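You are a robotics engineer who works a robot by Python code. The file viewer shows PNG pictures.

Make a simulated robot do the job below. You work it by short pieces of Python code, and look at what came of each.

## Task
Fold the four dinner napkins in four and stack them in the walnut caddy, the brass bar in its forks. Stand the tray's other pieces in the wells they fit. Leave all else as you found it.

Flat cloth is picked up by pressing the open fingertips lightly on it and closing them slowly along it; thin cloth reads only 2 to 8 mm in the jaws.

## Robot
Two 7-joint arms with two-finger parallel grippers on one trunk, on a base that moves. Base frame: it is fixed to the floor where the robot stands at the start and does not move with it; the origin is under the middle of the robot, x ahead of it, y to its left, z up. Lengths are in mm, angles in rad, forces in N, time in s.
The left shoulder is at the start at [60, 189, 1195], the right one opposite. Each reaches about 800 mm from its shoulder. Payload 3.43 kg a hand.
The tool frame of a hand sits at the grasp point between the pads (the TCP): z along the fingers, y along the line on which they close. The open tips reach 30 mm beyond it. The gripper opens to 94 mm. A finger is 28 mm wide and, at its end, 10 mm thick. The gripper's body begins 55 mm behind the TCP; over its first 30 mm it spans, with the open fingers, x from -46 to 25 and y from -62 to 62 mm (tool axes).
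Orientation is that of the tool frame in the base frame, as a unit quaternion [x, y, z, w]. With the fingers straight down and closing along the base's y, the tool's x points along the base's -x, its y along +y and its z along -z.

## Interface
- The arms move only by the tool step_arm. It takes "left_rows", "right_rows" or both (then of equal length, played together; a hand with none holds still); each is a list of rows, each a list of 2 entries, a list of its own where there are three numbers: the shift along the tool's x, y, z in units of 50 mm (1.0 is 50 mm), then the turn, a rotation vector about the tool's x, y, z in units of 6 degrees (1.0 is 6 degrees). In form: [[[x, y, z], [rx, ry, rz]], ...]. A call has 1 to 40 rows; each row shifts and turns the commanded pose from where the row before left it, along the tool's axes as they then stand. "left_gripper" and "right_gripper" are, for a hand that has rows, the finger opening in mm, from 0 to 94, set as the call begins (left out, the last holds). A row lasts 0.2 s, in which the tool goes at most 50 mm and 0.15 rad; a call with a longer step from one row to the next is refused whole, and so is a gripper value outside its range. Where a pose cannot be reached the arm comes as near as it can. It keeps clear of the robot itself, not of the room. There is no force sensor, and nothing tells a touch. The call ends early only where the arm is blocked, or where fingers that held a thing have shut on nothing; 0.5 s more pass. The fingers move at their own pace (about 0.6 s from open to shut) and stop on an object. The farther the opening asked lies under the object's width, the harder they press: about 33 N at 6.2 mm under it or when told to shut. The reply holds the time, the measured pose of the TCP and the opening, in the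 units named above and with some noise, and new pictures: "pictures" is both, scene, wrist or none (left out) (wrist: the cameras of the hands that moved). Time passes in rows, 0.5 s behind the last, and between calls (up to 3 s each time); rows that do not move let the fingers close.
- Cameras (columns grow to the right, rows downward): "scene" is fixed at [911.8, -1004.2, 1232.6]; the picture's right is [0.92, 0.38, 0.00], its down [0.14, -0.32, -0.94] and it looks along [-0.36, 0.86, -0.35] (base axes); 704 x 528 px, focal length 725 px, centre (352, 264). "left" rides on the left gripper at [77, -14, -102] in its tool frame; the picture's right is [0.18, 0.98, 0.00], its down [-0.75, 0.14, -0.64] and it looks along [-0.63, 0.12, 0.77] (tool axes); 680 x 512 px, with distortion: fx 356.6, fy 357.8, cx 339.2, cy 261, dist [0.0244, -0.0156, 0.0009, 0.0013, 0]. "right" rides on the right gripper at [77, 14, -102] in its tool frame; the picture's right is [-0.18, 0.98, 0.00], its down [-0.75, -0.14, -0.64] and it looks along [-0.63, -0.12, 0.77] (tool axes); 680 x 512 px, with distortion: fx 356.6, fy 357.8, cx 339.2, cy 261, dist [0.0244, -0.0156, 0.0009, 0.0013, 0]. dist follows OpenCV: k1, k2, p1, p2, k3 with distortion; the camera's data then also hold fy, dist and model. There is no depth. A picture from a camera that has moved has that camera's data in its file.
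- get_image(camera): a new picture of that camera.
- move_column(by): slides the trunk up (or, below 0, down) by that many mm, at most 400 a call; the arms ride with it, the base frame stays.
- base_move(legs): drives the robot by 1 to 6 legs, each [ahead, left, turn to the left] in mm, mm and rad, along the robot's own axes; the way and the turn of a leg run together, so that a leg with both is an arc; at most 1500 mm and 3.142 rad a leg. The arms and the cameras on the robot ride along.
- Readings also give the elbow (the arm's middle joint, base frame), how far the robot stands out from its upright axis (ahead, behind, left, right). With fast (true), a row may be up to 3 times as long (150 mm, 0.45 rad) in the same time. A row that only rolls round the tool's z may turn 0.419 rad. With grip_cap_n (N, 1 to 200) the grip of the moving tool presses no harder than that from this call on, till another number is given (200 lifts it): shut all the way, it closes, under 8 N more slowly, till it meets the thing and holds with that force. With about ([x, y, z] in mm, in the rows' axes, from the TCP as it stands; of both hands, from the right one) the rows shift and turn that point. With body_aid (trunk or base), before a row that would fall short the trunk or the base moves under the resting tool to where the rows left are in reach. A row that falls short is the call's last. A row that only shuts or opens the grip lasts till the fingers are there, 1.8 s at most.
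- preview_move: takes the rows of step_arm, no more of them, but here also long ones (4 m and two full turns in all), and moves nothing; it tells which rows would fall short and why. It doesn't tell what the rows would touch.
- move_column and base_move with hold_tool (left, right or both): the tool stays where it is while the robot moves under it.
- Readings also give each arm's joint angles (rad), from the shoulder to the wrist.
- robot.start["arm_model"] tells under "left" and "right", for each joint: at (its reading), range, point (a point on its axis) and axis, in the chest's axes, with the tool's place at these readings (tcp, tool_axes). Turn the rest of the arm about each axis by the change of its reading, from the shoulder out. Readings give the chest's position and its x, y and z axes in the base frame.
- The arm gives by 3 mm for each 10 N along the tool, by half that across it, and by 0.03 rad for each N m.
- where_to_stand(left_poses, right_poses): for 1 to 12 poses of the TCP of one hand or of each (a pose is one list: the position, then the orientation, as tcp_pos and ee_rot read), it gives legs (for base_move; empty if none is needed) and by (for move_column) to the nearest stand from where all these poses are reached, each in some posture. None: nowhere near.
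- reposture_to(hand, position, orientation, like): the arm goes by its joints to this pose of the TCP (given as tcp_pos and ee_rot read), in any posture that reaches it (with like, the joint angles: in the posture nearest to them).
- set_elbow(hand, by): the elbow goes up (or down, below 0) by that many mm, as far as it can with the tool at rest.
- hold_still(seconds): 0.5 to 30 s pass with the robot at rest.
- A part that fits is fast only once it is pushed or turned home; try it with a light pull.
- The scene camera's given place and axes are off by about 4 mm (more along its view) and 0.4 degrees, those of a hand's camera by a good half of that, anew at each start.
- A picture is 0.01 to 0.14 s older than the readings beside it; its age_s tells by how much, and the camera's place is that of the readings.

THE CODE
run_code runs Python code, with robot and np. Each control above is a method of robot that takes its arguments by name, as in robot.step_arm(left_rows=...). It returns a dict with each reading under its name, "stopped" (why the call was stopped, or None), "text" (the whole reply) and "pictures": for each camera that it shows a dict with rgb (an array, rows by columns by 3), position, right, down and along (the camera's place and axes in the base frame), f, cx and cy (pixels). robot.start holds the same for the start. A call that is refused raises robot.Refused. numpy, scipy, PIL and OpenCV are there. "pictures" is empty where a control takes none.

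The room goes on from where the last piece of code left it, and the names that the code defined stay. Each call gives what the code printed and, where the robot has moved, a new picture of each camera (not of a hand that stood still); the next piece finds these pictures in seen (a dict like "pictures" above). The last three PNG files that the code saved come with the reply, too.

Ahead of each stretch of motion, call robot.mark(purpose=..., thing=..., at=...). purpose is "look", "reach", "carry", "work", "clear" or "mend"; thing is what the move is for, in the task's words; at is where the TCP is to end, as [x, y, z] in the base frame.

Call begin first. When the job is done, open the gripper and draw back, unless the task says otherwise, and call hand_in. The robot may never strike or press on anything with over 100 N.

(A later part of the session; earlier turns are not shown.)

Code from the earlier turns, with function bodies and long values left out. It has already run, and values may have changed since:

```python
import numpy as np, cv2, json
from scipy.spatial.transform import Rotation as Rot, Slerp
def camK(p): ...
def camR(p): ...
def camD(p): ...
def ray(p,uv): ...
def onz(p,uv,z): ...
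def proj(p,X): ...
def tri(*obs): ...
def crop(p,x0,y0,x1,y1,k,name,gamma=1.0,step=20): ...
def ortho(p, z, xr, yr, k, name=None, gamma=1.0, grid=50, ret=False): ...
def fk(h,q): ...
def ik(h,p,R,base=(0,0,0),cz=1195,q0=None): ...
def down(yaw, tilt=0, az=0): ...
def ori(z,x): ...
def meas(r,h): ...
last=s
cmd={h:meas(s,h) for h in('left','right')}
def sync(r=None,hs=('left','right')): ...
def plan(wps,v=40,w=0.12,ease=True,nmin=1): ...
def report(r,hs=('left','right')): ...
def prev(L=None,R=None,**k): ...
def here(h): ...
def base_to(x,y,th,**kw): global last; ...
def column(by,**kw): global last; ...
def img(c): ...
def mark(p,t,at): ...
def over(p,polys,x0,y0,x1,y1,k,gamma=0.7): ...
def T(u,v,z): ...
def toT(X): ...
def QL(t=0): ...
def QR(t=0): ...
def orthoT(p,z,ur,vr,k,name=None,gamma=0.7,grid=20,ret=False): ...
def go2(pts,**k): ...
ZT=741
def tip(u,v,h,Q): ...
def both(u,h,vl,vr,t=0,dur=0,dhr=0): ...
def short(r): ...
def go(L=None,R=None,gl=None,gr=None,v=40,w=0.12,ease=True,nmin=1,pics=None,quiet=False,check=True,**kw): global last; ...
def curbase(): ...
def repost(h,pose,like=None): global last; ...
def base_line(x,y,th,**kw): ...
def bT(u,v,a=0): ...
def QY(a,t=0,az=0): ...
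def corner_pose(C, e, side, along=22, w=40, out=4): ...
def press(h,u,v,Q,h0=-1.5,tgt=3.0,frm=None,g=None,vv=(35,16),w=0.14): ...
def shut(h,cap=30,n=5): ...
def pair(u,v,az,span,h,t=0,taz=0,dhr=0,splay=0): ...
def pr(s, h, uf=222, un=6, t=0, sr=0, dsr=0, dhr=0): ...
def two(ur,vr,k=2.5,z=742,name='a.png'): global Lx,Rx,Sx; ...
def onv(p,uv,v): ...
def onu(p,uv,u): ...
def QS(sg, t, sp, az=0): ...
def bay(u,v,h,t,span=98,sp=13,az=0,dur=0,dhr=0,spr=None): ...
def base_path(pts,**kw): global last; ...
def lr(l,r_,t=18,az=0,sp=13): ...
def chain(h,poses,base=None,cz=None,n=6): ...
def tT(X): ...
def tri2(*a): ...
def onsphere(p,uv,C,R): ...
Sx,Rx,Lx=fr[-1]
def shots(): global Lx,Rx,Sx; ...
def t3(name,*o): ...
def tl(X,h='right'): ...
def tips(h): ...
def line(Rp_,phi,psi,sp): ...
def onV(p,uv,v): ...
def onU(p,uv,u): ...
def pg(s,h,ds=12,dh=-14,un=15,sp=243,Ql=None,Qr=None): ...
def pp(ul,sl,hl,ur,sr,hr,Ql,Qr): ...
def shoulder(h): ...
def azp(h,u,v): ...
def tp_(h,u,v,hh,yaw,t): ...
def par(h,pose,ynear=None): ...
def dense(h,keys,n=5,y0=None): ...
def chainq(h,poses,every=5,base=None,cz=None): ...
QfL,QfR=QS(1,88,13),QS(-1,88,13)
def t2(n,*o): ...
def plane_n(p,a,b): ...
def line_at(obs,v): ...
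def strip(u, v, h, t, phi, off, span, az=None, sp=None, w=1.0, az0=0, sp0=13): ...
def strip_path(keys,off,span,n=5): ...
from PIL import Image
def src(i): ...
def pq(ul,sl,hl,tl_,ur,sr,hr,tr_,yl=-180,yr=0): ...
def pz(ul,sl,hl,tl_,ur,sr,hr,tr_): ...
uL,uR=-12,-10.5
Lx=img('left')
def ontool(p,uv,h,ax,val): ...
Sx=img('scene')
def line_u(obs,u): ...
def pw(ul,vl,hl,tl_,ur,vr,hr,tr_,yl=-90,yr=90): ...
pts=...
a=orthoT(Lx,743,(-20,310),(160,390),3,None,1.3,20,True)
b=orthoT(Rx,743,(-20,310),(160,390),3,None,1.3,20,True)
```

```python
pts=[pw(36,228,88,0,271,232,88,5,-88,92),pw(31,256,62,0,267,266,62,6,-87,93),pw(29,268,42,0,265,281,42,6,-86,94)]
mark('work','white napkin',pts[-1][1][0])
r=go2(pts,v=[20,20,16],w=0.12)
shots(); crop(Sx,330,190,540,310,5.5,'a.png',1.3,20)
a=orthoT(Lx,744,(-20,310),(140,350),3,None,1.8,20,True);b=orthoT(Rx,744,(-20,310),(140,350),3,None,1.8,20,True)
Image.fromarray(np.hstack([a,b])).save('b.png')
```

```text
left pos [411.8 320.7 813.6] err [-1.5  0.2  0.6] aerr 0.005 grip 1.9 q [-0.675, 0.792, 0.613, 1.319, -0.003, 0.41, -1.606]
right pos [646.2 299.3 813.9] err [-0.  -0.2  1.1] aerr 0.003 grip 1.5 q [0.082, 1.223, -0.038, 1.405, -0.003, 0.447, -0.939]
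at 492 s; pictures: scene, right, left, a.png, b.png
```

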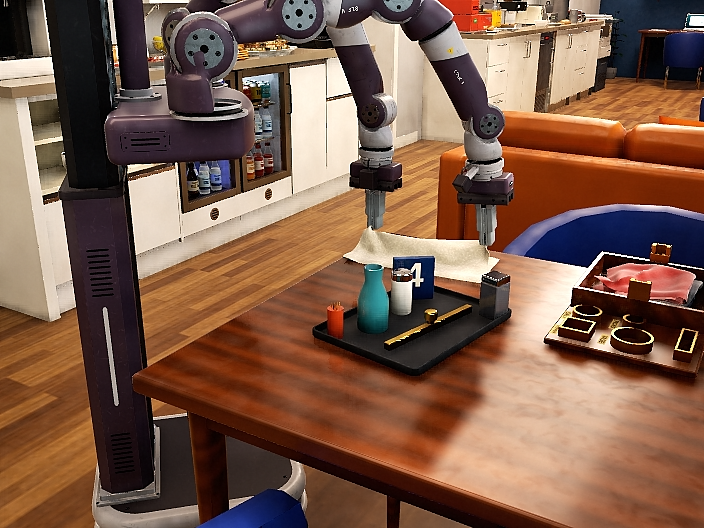

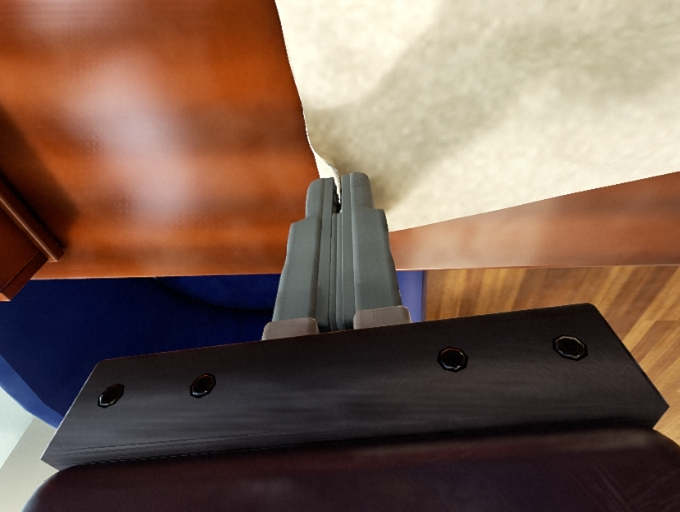

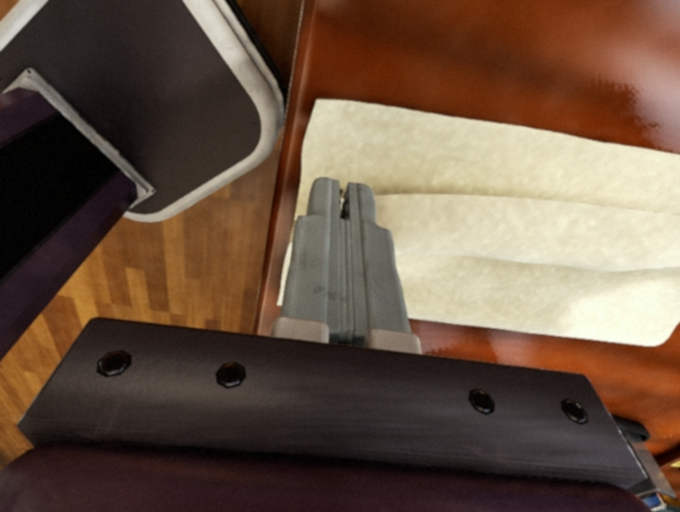

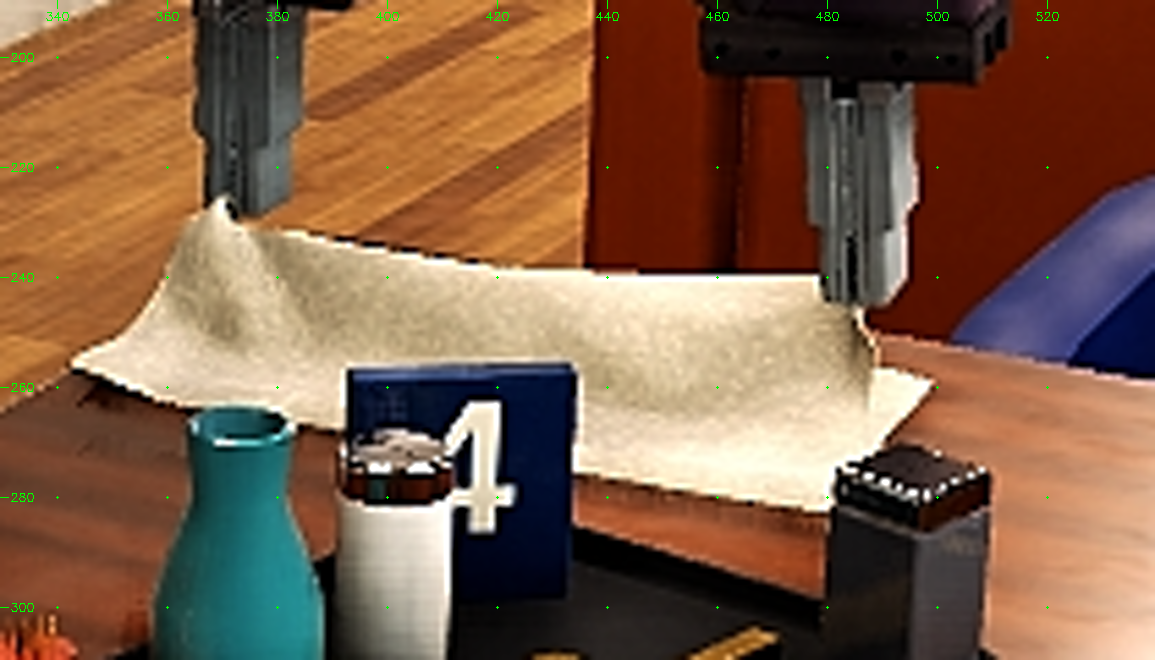

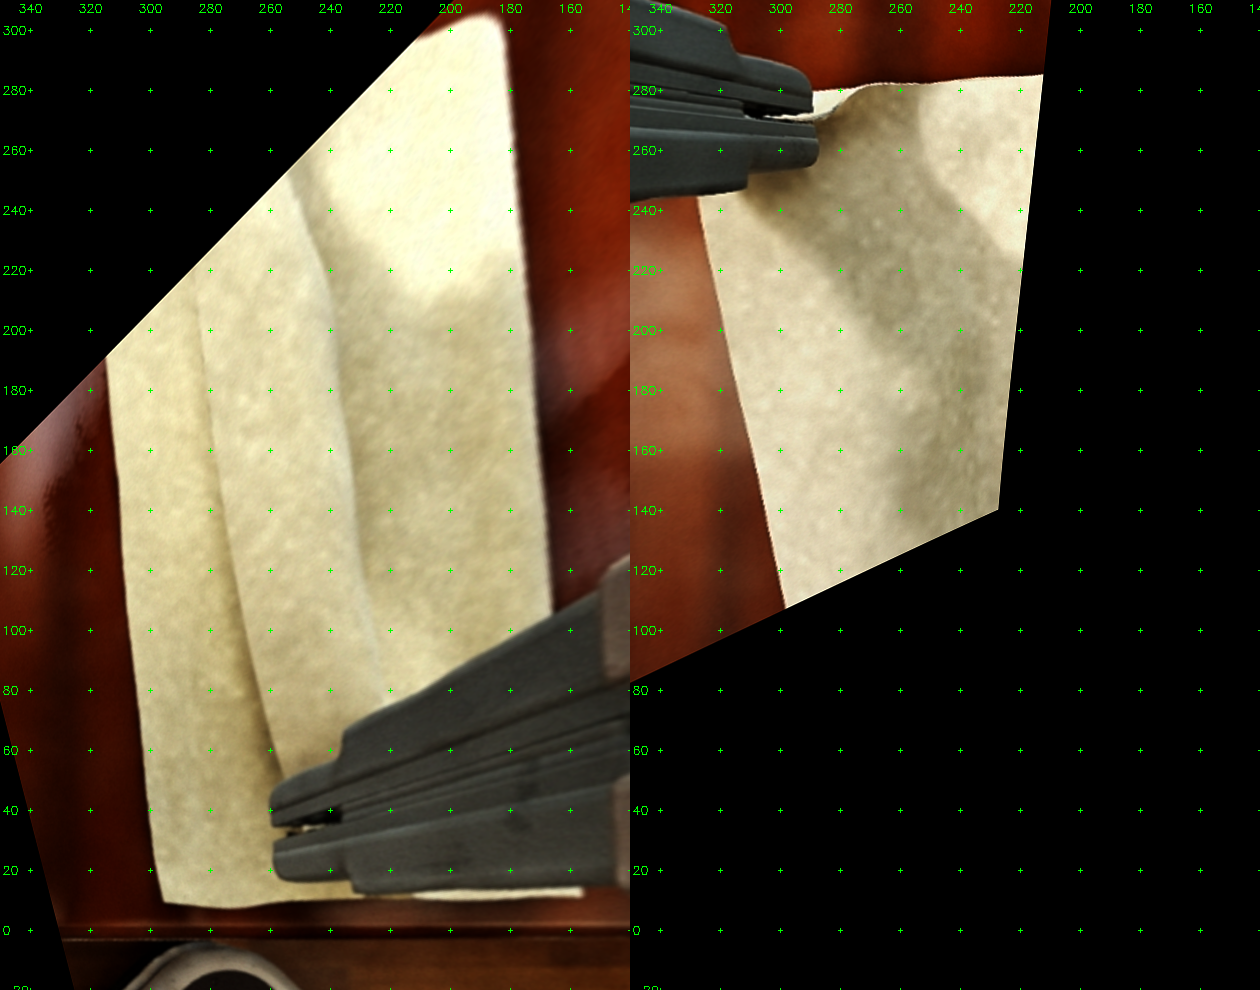

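```python
pts=[pw(28,282,24,0,263,298,24,6,-86,94),pw(28,287,11,0,262,303,12,6,-86,94)]
mark('work','white napkin',pts[-1][1][0])
r=go2(pts,v=[16,12],w=0.12,quiet=True)
mark('clear','white napkin',T(235,290,ZT+130))
go2([(cmd['left'],cmd['right'])],gl=22,gr=22,nmin=1,ease=False,check=False,quiet=True)
Lw=[tip(29,287,44,QY(-86)),tip(70,255,55,QY(-84))]
Rw=[tp_('right',260,302,45,94,6),tp_('right',235,290,100,100,14)]
r=go(L=Lw,R=Rw,v=[22,30],w=0.14)
shots(); crop(Sx,330,190,540,310,5.5,'a.png',1.3,20)
a=orthoT(Lx,744,(-20,310),(140,350),3,None,1.8,20,True);b=orthoT(Rx,744,(-20,310),(140,350),3,None,1.8,20,True)
Image.fromarray(np.hstack([a,b])).save('b.png')
```

```text
left pos [451.4 301.8 826.8] err [-0.8 -0.2  0.8] aerr 0.005 grip 21.8 q [-0.714, 0.887, 0.511, 1.182, -0.003, 0.564, -1.532]
right pos [614.6 310.1 871. ] err [0.1 0.1 0.9] aerr 0.004 grip 21.5 q [0.028, 0.953, 0.042, 1.689, -0.009, 0.208, -0.981]
at 495 s; pictures: scene, right, left, a.png, b.png
```

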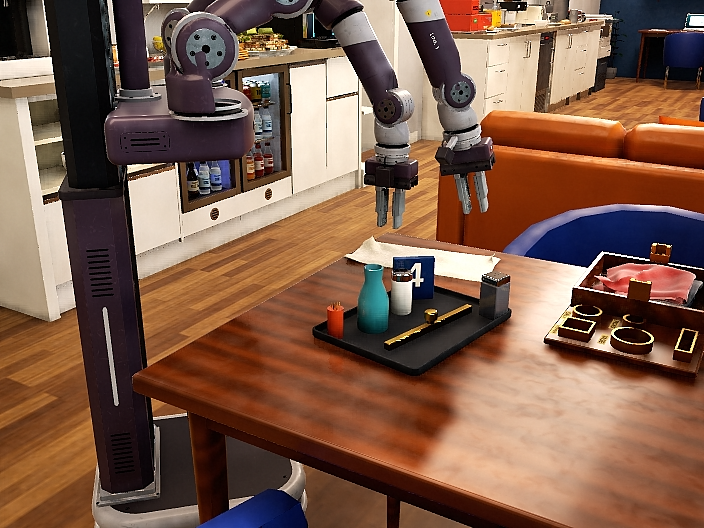

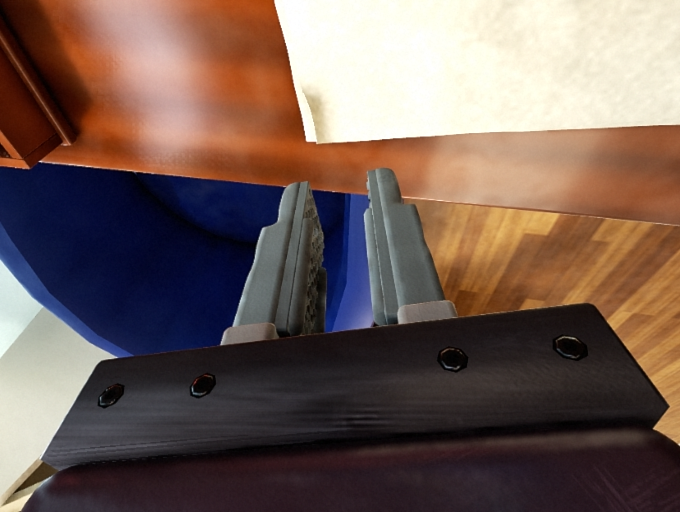

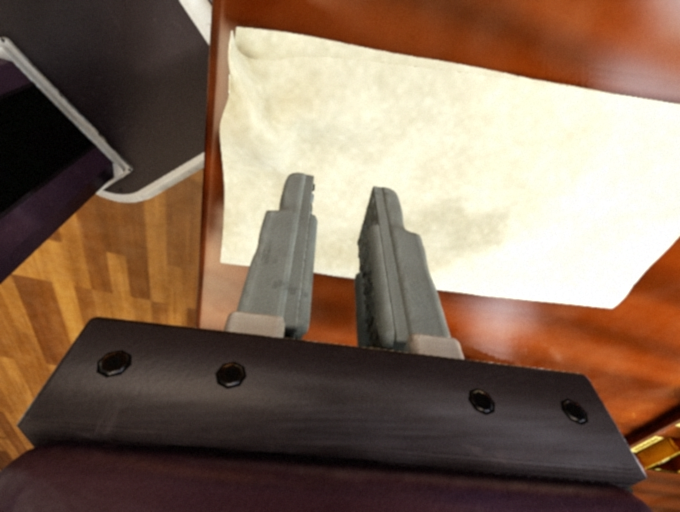

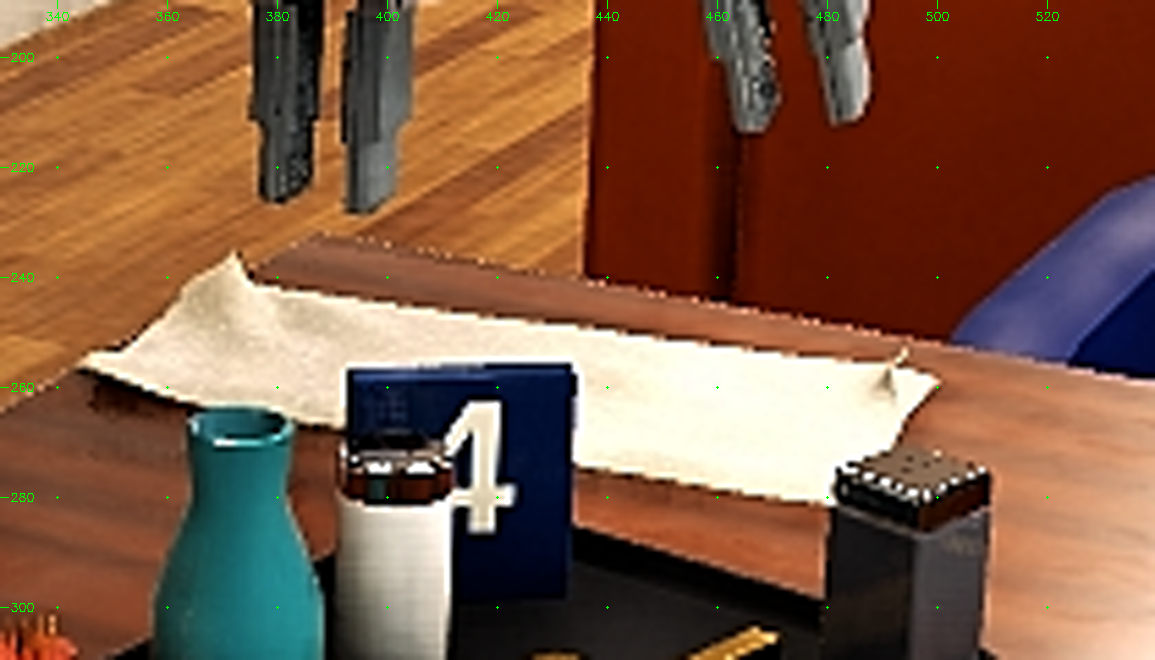

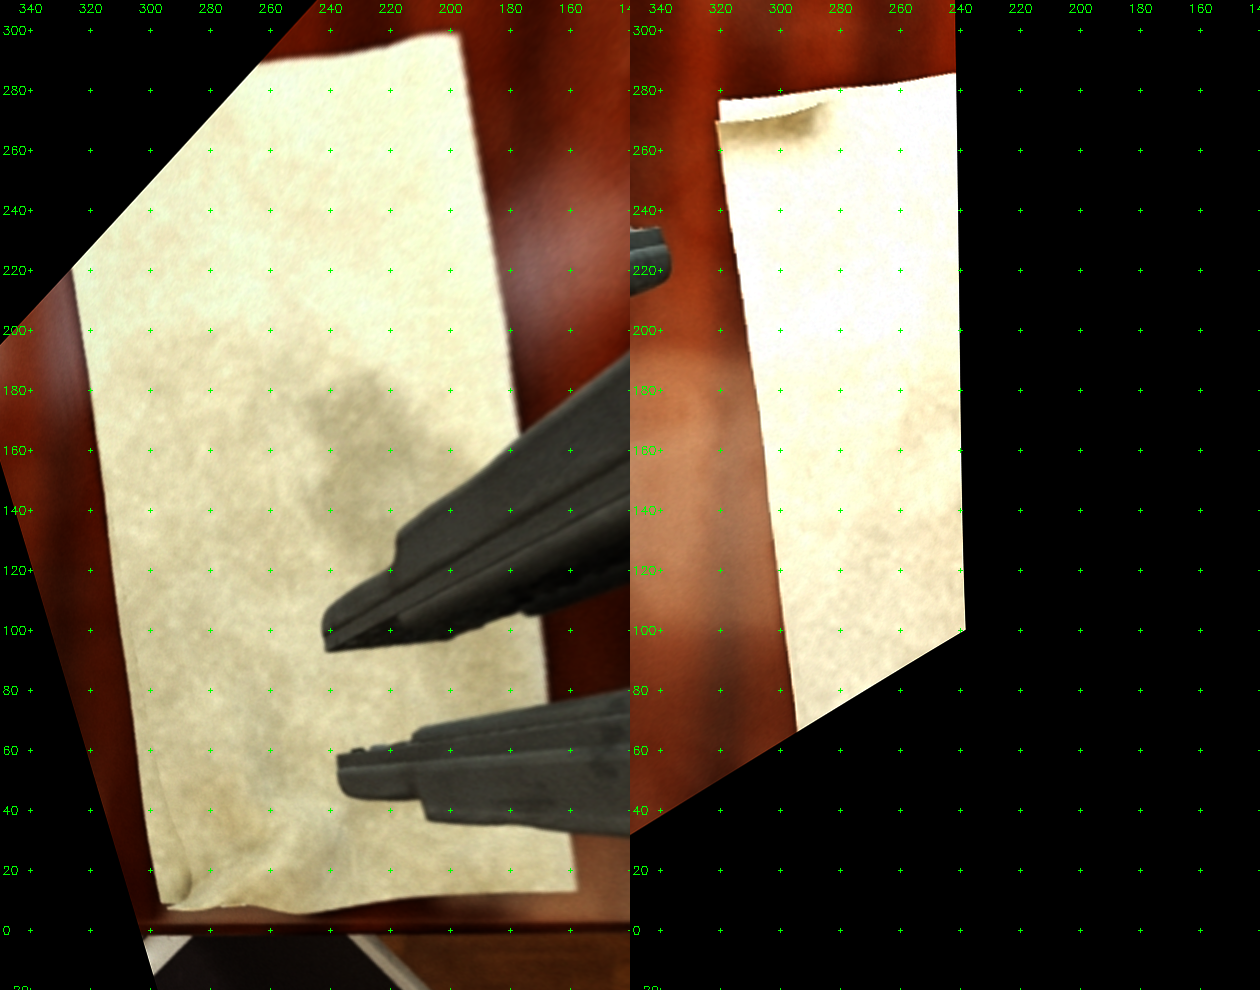

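```python
mark('work','white napkin',tip(48,238,0,QY(-87))[0])
r=go(L=[tip(85,238,20,QY(-84)),tip(85,238,-0.5,QY(-84))],v=[25,14])
r=go(L=[tip(48,238,-0.5,QY(-87))],v=14,quiet=True)
shots()
a=orthoT(Lx,744,(-60,270),(140,350),3,None,1.8,20,True);b=orthoT(Rx,744,(-60,270),(140,350),3,None,1.8,20,True)
Image.fromarray(np.hstack([a,b])).save('b.png')
def carry_back(pose,btarget):
    bx,by,bt=last['robot x, y, heading']; R_=Rot.from_euler('z',bt-btarget[2])
    return (R_.apply(pose[0]-[btarget[0],btarget[1],0])+[bx,by,0], R_*pose[1])
bl=bT(-535,75,10)
hl=carry_back(tip(-62,287,130,QfL),bl); hr=carry_back(tip(-62,170,130,QfR),bl)
fl=par('left',hl,-70); fr_=par('right',hr,138); print(np.round(fl),np.round(fr_))
Lw=dense('left',[(46,242,35,-87,0,0),(5,350,92,-80,12,0),(-25,445,125,-72,50,-4),fl],y0=-87)
Rw=dense('right',[(195,310,115,108,22,0),(140,342,125,118,38,0),(80,378,130,128,60,-6),fr_],y0=100)
chainq('left',Lw);chainq('right',Rw)
for h,ps,q0 in(('left',[tip(-62,287,130,QfL),tip(-11,283,0,QfL)],[0,1,1.1,1.2,-0.4,-1.6,-1.5]),('right',[tip(-62,170,130,QfR),tip(-11,177,0,QfR)],[0,1,1.1,1.2,-0.4,-1.6,-1.5])):
    for p in ps: print(h,ik(h,*p,base=bl,cz=1147,q0=q0))
rows,traj=plan({'left':Lw,'right':Rw},40,0.14)
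print(len(rows['left']),robot.preview_move(left_rows=rows['left'],right_rows=rows['right'])['text'])
```

```text
left pos [464.2 282.8 772.6] err [-0.5 -0.4  2.1] aerr 0.002 grip 21.8 q [-0.752, 1.093, 0.469, 1.021, -0.003, 0.557, -1.496]
[-35. 491. 130. -68.  88. -15.] [ 32. 395. 130. 137.  88. -22.]
left 4 0.0 [-0.74, 0.89, 0.55, 1.22, 0.0, 0.48, -1.57]
left 9 0.0 [-0.47, 0.54, 0.7, 1.54, 0.0, 0.15, -1.71]
left 14 0.0 [-0.19, 0.34, 1.1, 1.69, -0.12, -0.86, -1.73]
left 19 0.0 [0.13, 0.81, 1.28, 1.2, -0.53, -1.66, -1.64]
right 4 0.0 [-0.05, 0.85, 0.12, 1.84, -0.01, -0.04, -1.04]
right 9 0.0 [-0.18, 0.78, 0.25, 2.01, -0.0, -0.56, -1.09]
right 14 0.0 [-0.41, 0.88, 0.42, 2.02, 0.17, -1.22, -1.19]
right 19 0.0 [-0.78, 1.22, 0.48, 1.7, 0.74, -1.73, -1.39]
left (0.0, [0.13, 0.85, 1.17, 1.3, -0.53, -1.7, -1.66])
left (0.0, [0.06, 1.52, 0.84, 0.8, -0.46, -1.55, -1.57])
right (0.0, [-0.78, 0.9, 1.09, 1.24, 0.73, -1.6, -1.51])
right (0.0, [-0.66, 1.56, 0.75, 0.77, 0.61, -1.48, -1.6])
16 every row is in reach
at 498 s; pictures: scene, left, b.png
```

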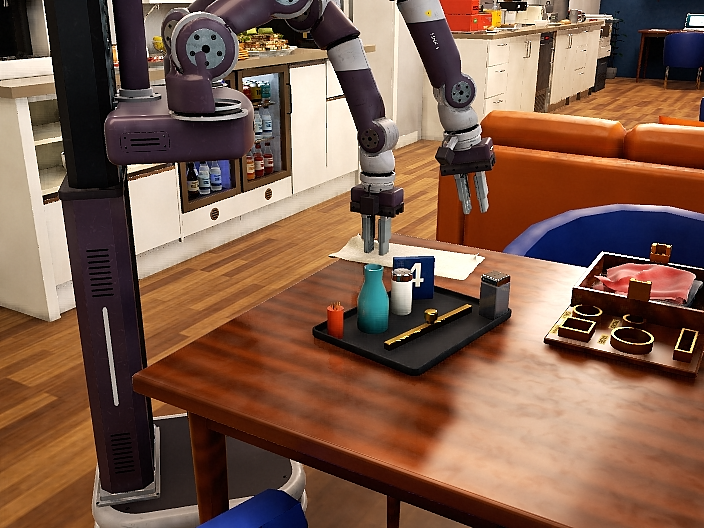

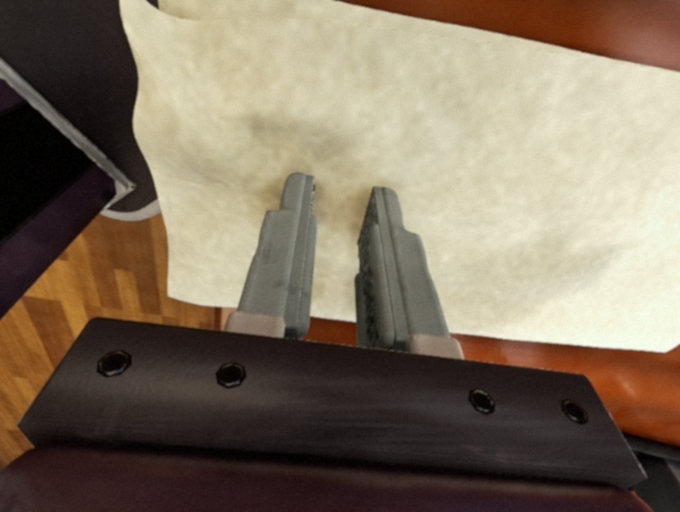

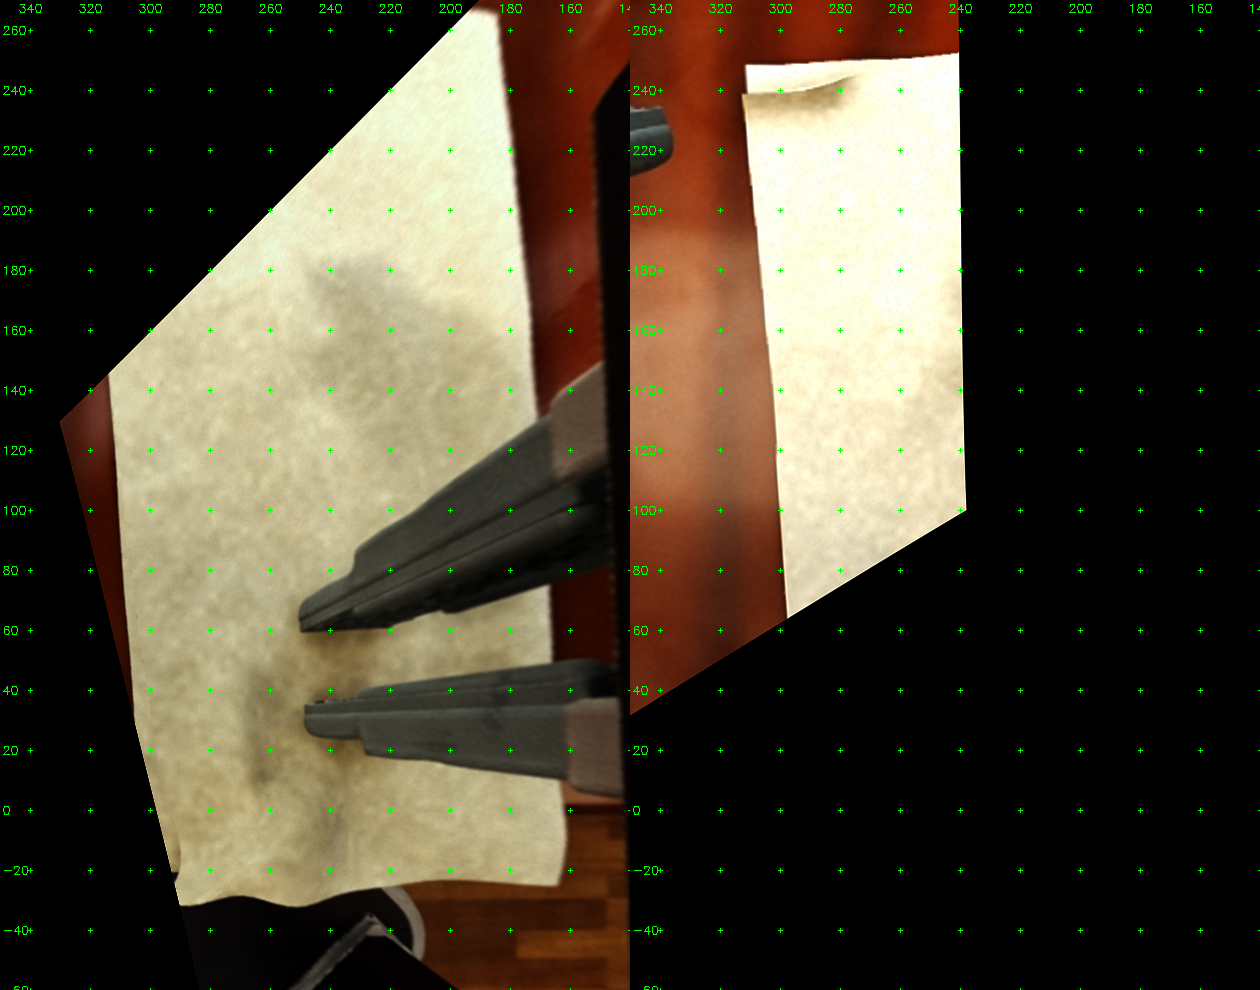

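```python
mark('reach','white napkin',tip(-11,177,8,QfR)[0])
r=go(L=Lw,R=Rw,gl=46,gr=40,v=40,w=0.14)
base_path([bl])
print(tips('left'),tips('right'))
shots(); Sa,Ra,La=Sx,Rx,Lx
crop(Rx,500,0,680,300,4,'a.png',1.2,20);crop(Lx,0,40,200,300,4.5,'b.png',1.2,20)
```

```text
left pos [351.4 543.  871.7] err [ 0.3  0.  -0.3] aerr 0.006 grip 45.9 q [0.138, 0.717, 1.435, 1.091, -0.538, -1.628, -1.613]
right pos [410.9 426.7 873. ] err [0.5 0.  1. ] aerr 0.002 grip 39.6 q [-0.796, 1.127, 0.639, 1.606, 0.75, -1.71, -1.405]
base [-530.7   76.9] 10.3 None L [-91.1 295.6 872.1] R [-90.2 164.5 872.8]
[-61.9 289.  130.2] [-61.  171.3 130.9]
at 505 s; pictures: scene, right, left, a.png, b.png
```

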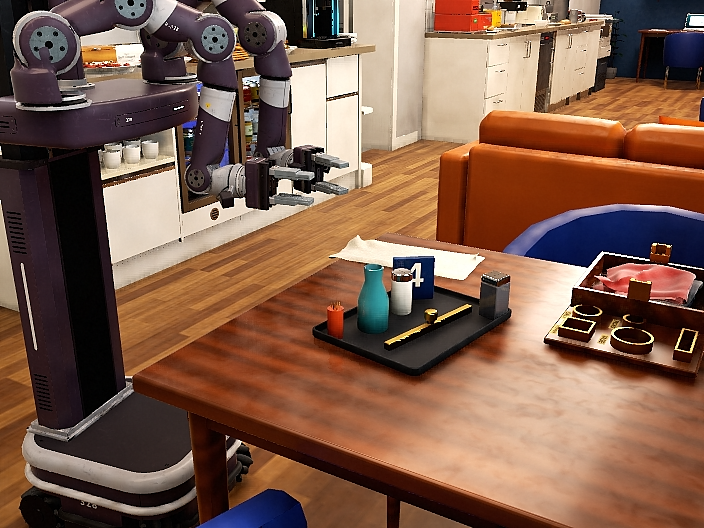

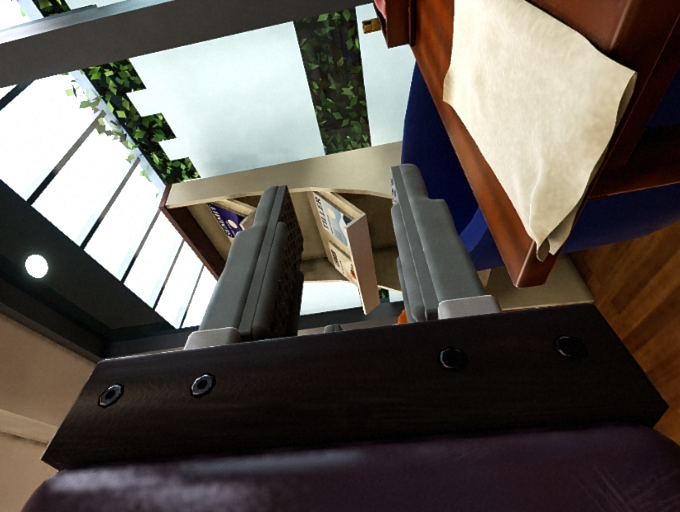

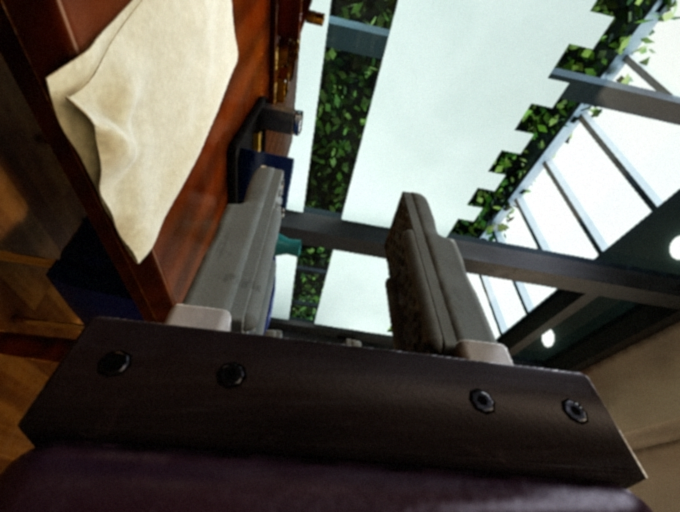

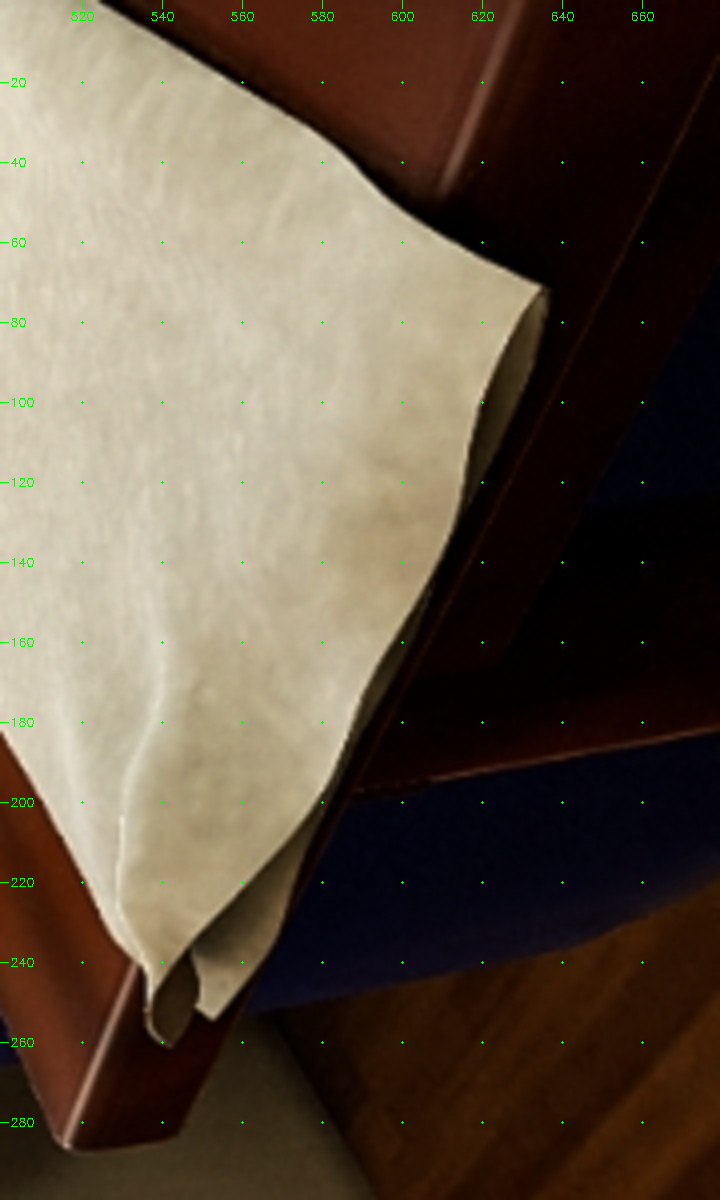

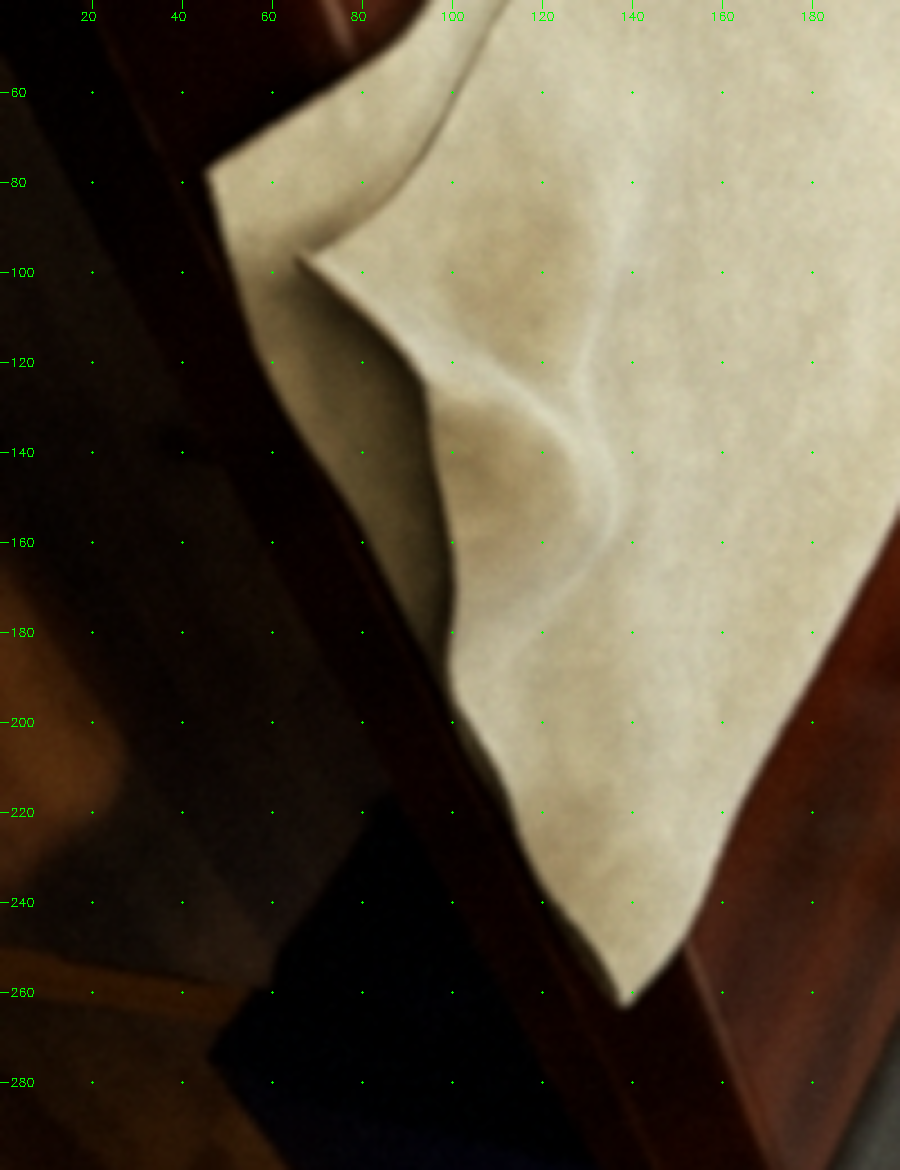

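```python
t2('fold',(La,(138,263)),(Ra,(636,71)))
t2('lower',(La,(46,78)),(Ra,(553,254)))
t2('upper',(La,(66,96)),(Ra,(542,261)))
r=go2([(tip(-56,286,50,QfL),tip(-56,174,50,QfR)),(tip(-46,285,1,QfL),tip(-46,176,1,QfR))],v=30)
shots()
crop(Rx,200,20,520,340,3,'a.png',0.8,20);crop(Lx,200,20,520,340,3,'b.png',0.8,20)
```

```text
fold [-26.  159.4   0.3] [1.6, 1.6]
lower [-22.5 293.1  -6.4] [0.5, 0.5]
upper [-28.7 290.4   4.3] [0.4, 0.4]
left pos [313.5 357.9 742.5] err [ 0.2 -0.4 -0.5] aerr 0.007 grip 45.9 q [0.105, 1.412, 1.152, 0.614, -0.506, -1.576, -1.58]
right pos [296.9 236.6 742.9] err [ 0.3 -0.3 -0.1] aerr 0.007 grip 39.6 q [-0.761, 1.639, 0.501, 1.114, 0.709, -1.63, -1.487]
at 506 s; pictures: scene, right, left, a.png, b.png
```

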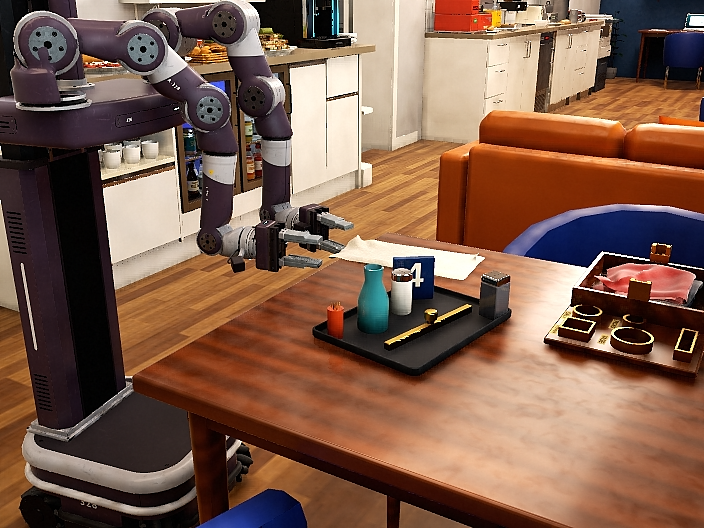

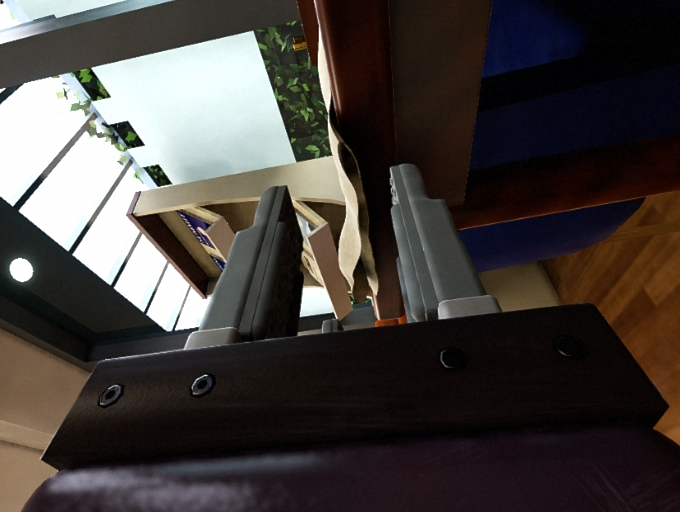

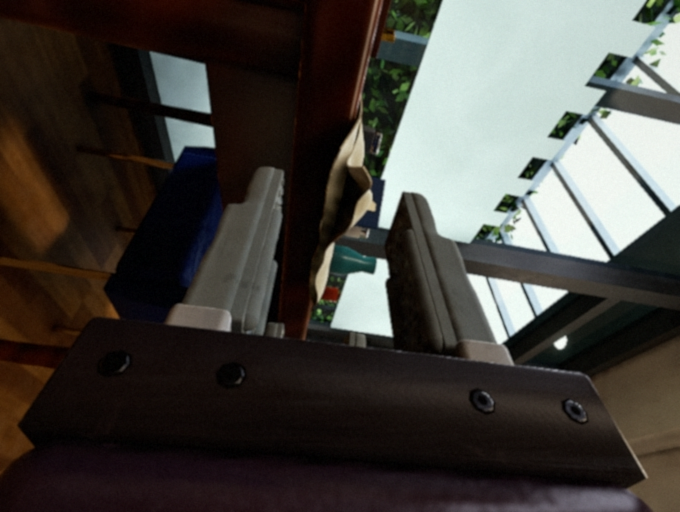

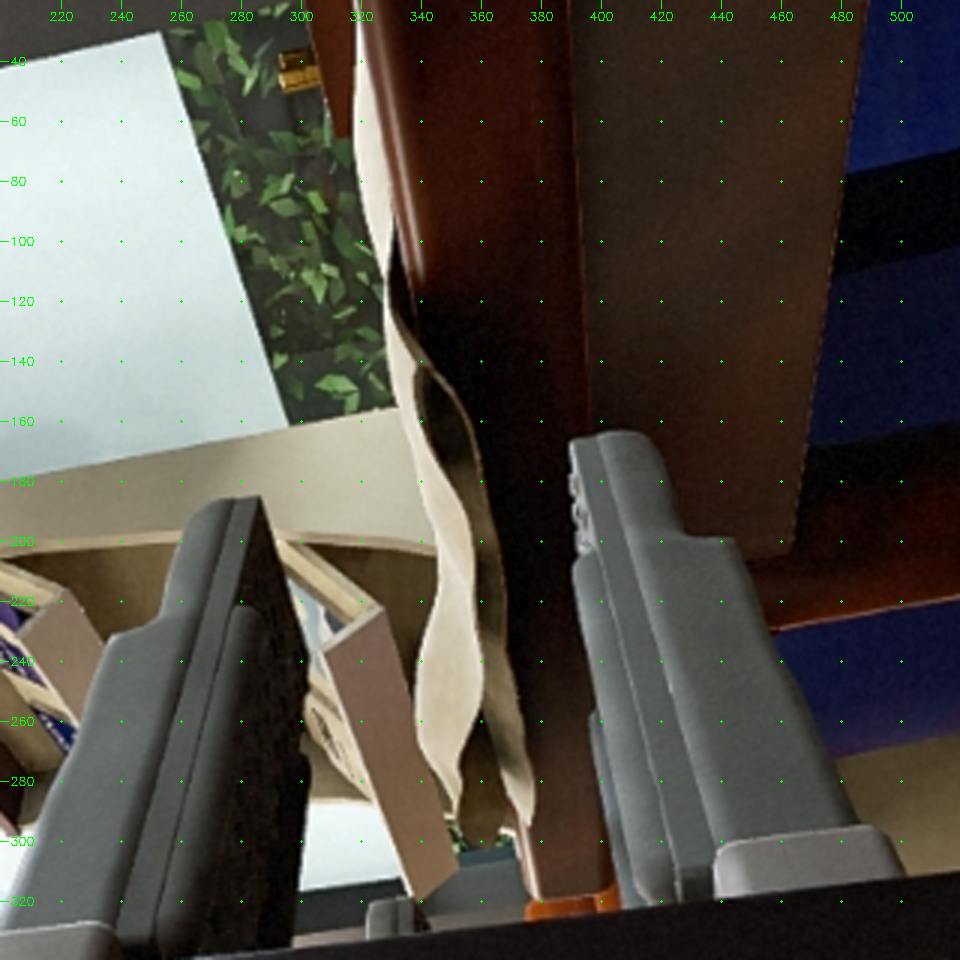

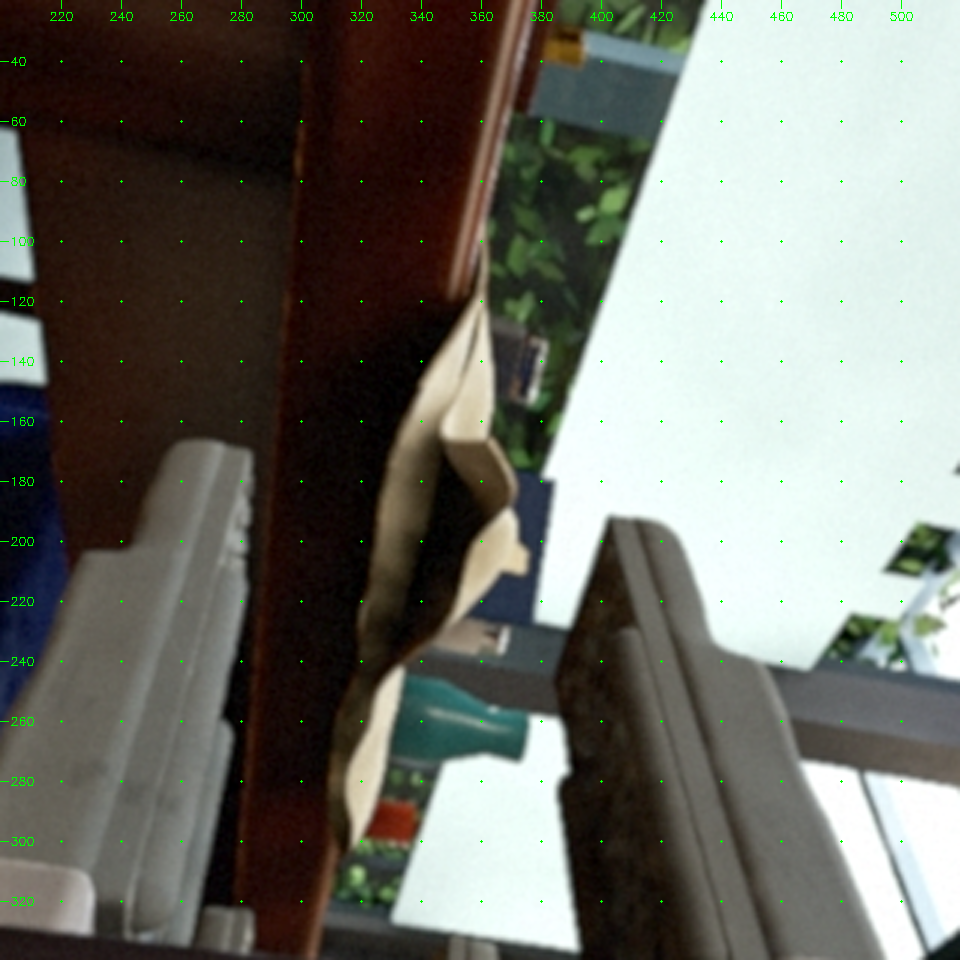

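```python
eL=line_at([(La,(76,50),(152,252)),(Lx,(372,8),(351,115))],283); eR=line_at([(Ra,(608,48),(517,284)),(Rx,(324,25),(339,110))],173); print(eL,eR)
t2('Lup',(La,(66,96)),(Lx,(347,164))); t2('Rfold',(Ra,(636,71)),(Rx,(340,141)))
assert abs(eL[0]-1)<6 and abs(eR[0]-1)<6
uL,uR=min(eL[0],2)-12,min(eR[0],2)-12
mark('reach','white napkin',tip(uR,173,8,QfR)[0])
r=go2([(tip(uL,283,3,QfL),tip(uR,173,2,QfR)),(tip(uL,283,7,QfL),tip(uR,173,7,QfR))],v=13,quiet=True)
r=go(L=here('left'),R=here('right'),gl=0,gr=0,nmin=5,ease=False,grip_cap_n=20,check=False)
shots()
crop(Rx,200,20,520,340,3,'a.png',0.8,20);crop(Lx,200,20,520,340,3,'b.png',0.8,20); print(uL,uR)
```

```text
[ -5.8 283.    1.1] [  1.7 173.   -5.7]
Lup [-24.9 289.    2.3] [0.9, 0.9]
Rfold [-22.2 161.7  -4.6] [0.8, 0.8]
Traceback (most recent call last):
  File "code225", line 3, in <module>
    assert abs(eL[0]-1)<6 and abs(eR[0]-1)<6
           ^^^^^^^^^^^^^^^^^^^^^^^^^^^^^^^^^
AssertionError
at 506 s; pictures: none, as the robot has not moved
```

```python
crop(La,0,0,200,330,3,'a.png',0.45,20);crop(Ra,500,0,680,300,3.3,'b.png',0.45,20)
A=(255*(np.hstack([Lx['rgb'][:340,240:400],Rx['rgb'][:340,290:450]])/255.)**0.45).astype(np.uint8)
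crop(Lx,240,0,400,340,3,'c.png',0.45,20);crop(Rx,290,0,450,340,3,'d.png',0.45,20)
ims=[np.array(Image.open(n).convert('RGB'))[:990] for n in('a.png','b.png','c.png','d.png')]
Image.fromarray(np.hstack(ims)).save('e.png')
```

```text
at 506 s; pictures: b.png, c.png, d.png
```

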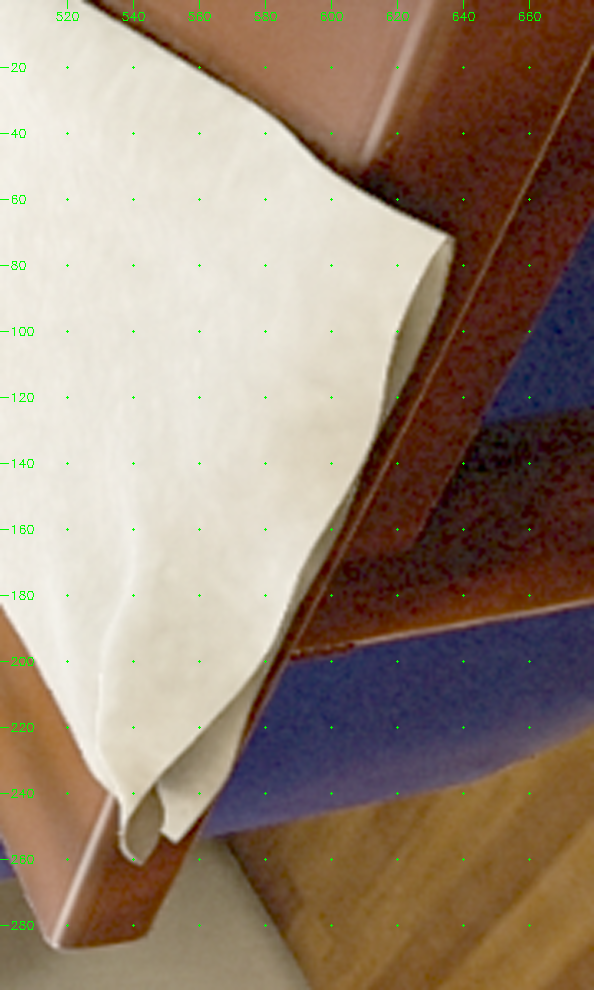

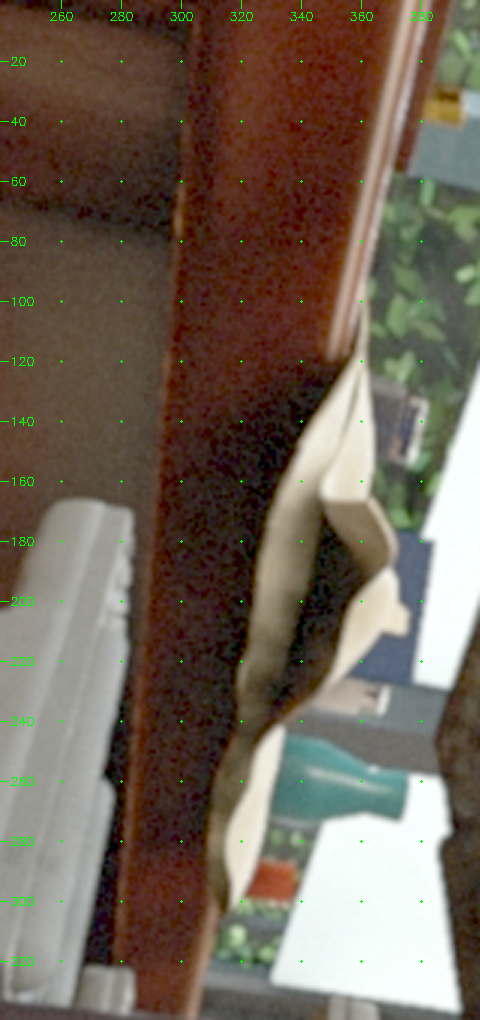

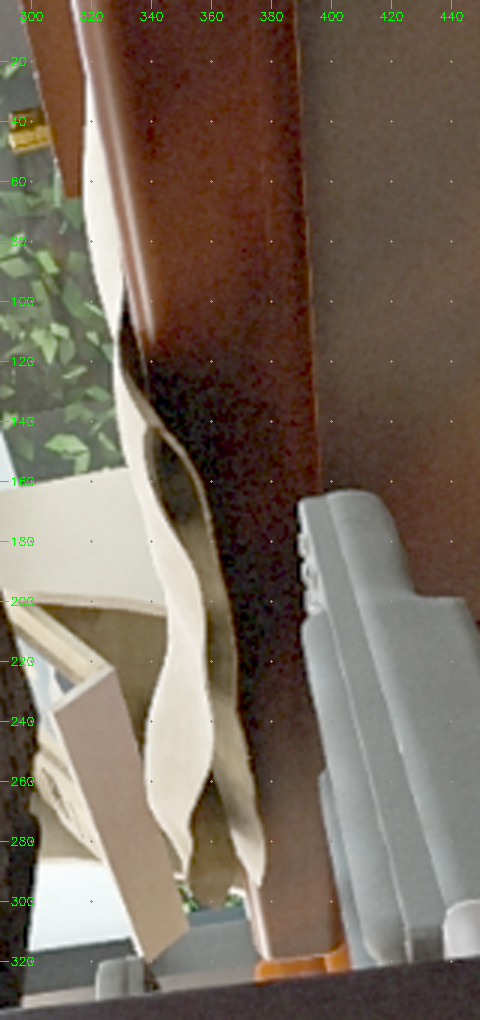

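View a.png

```text
The path a.png is not an absolute path, it should start with `/`. Maybe you meant /a.png?
```

```python
print(line_at([(Ra,(678,15),(545,283)),(Rx,(388,5),(402,315))],173))
import os; print(os.getcwd())
crop(La,0,0,200,330,3,'a.png',0.45,20)
```

```text
[ -0.8 173.  -30.4]
/workdir/runs/start0
at 506 s; pictures: a.png
```

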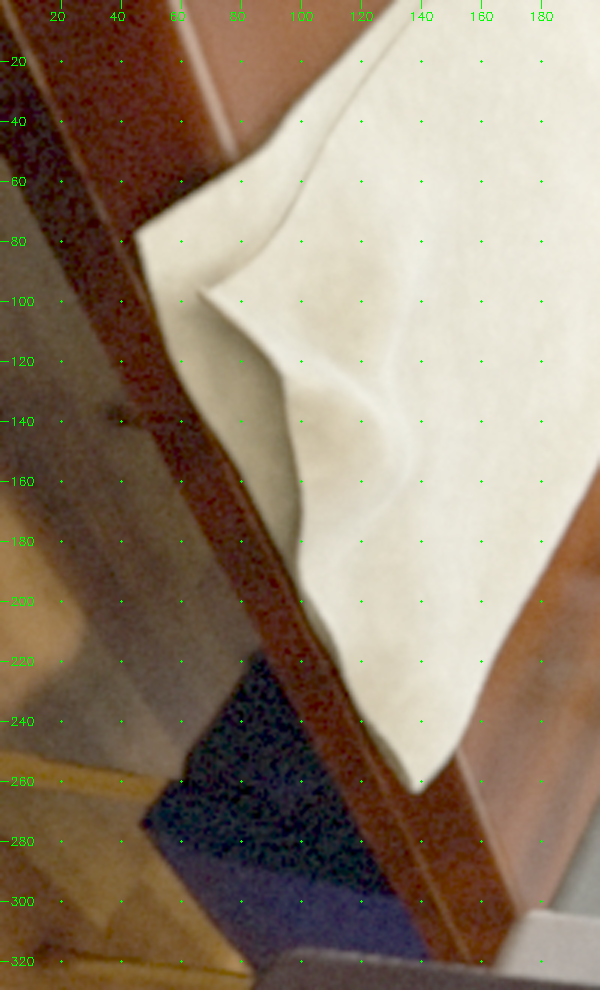

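```python
eL=line_at([(La,(2,2),(156,318)),(Lx,(303,10),(278,318))],283); print(eL)
uL=float(np.clip(eL[0]-7,-12,-7.5)); uR=-8.0
mark('reach','white napkin',tip(uR,175,8,QfR)[0])
r=go2([(tip(uL,281,3,QfL),tip(uR,175,2,QfR)),(tip(uL,281,7,QfL),tip(uR,175,7,QfR))],v=12)
r=go(L=here('left'),R=here('right'),gl=0,gr=0,nmin=5,ease=False,grip_cap_n=20,check=False)
shots()
crop(Rx,200,20,520,340,3,'a.png',0.8,20);crop(Lx,200,20,520,340,3,'b.png',0.8,20); print(uL,uR)
```

```text
[ -4.3 283.  -25. ]
left pos [347.3 349.6 748.1] err [ 0.1  0.  -0.9] aerr 0.004 grip 45.9 q [0.056, 1.415, 1.084, 0.593, -0.457, -1.497, -1.541]
right pos [334.3 230.2 748.4] err [ 0.2 -0.6 -0.6] aerr 0.005 grip 39.6 q [-0.658, 1.635, 0.466, 1.084, 0.604, -1.58, -1.536]
left pos [347.4 349.4 748.3] err [ 0.2 -0.2 -0.7] aerr 0.004 grip 2.2 q [0.056, 1.41, 1.087, 0.597, -0.457, -1.494, -1.543]
right pos [334.3 230.4 748.4] err [ 0.2 -0.4 -0.6] aerr 0.007 grip 2.2 q [-0.658, 1.637, 0.466, 1.084, 0.604, -1.581, -1.539]
-11.3 -8.0
at 510 s; pictures: scene, right, left, a.png, b.png
```

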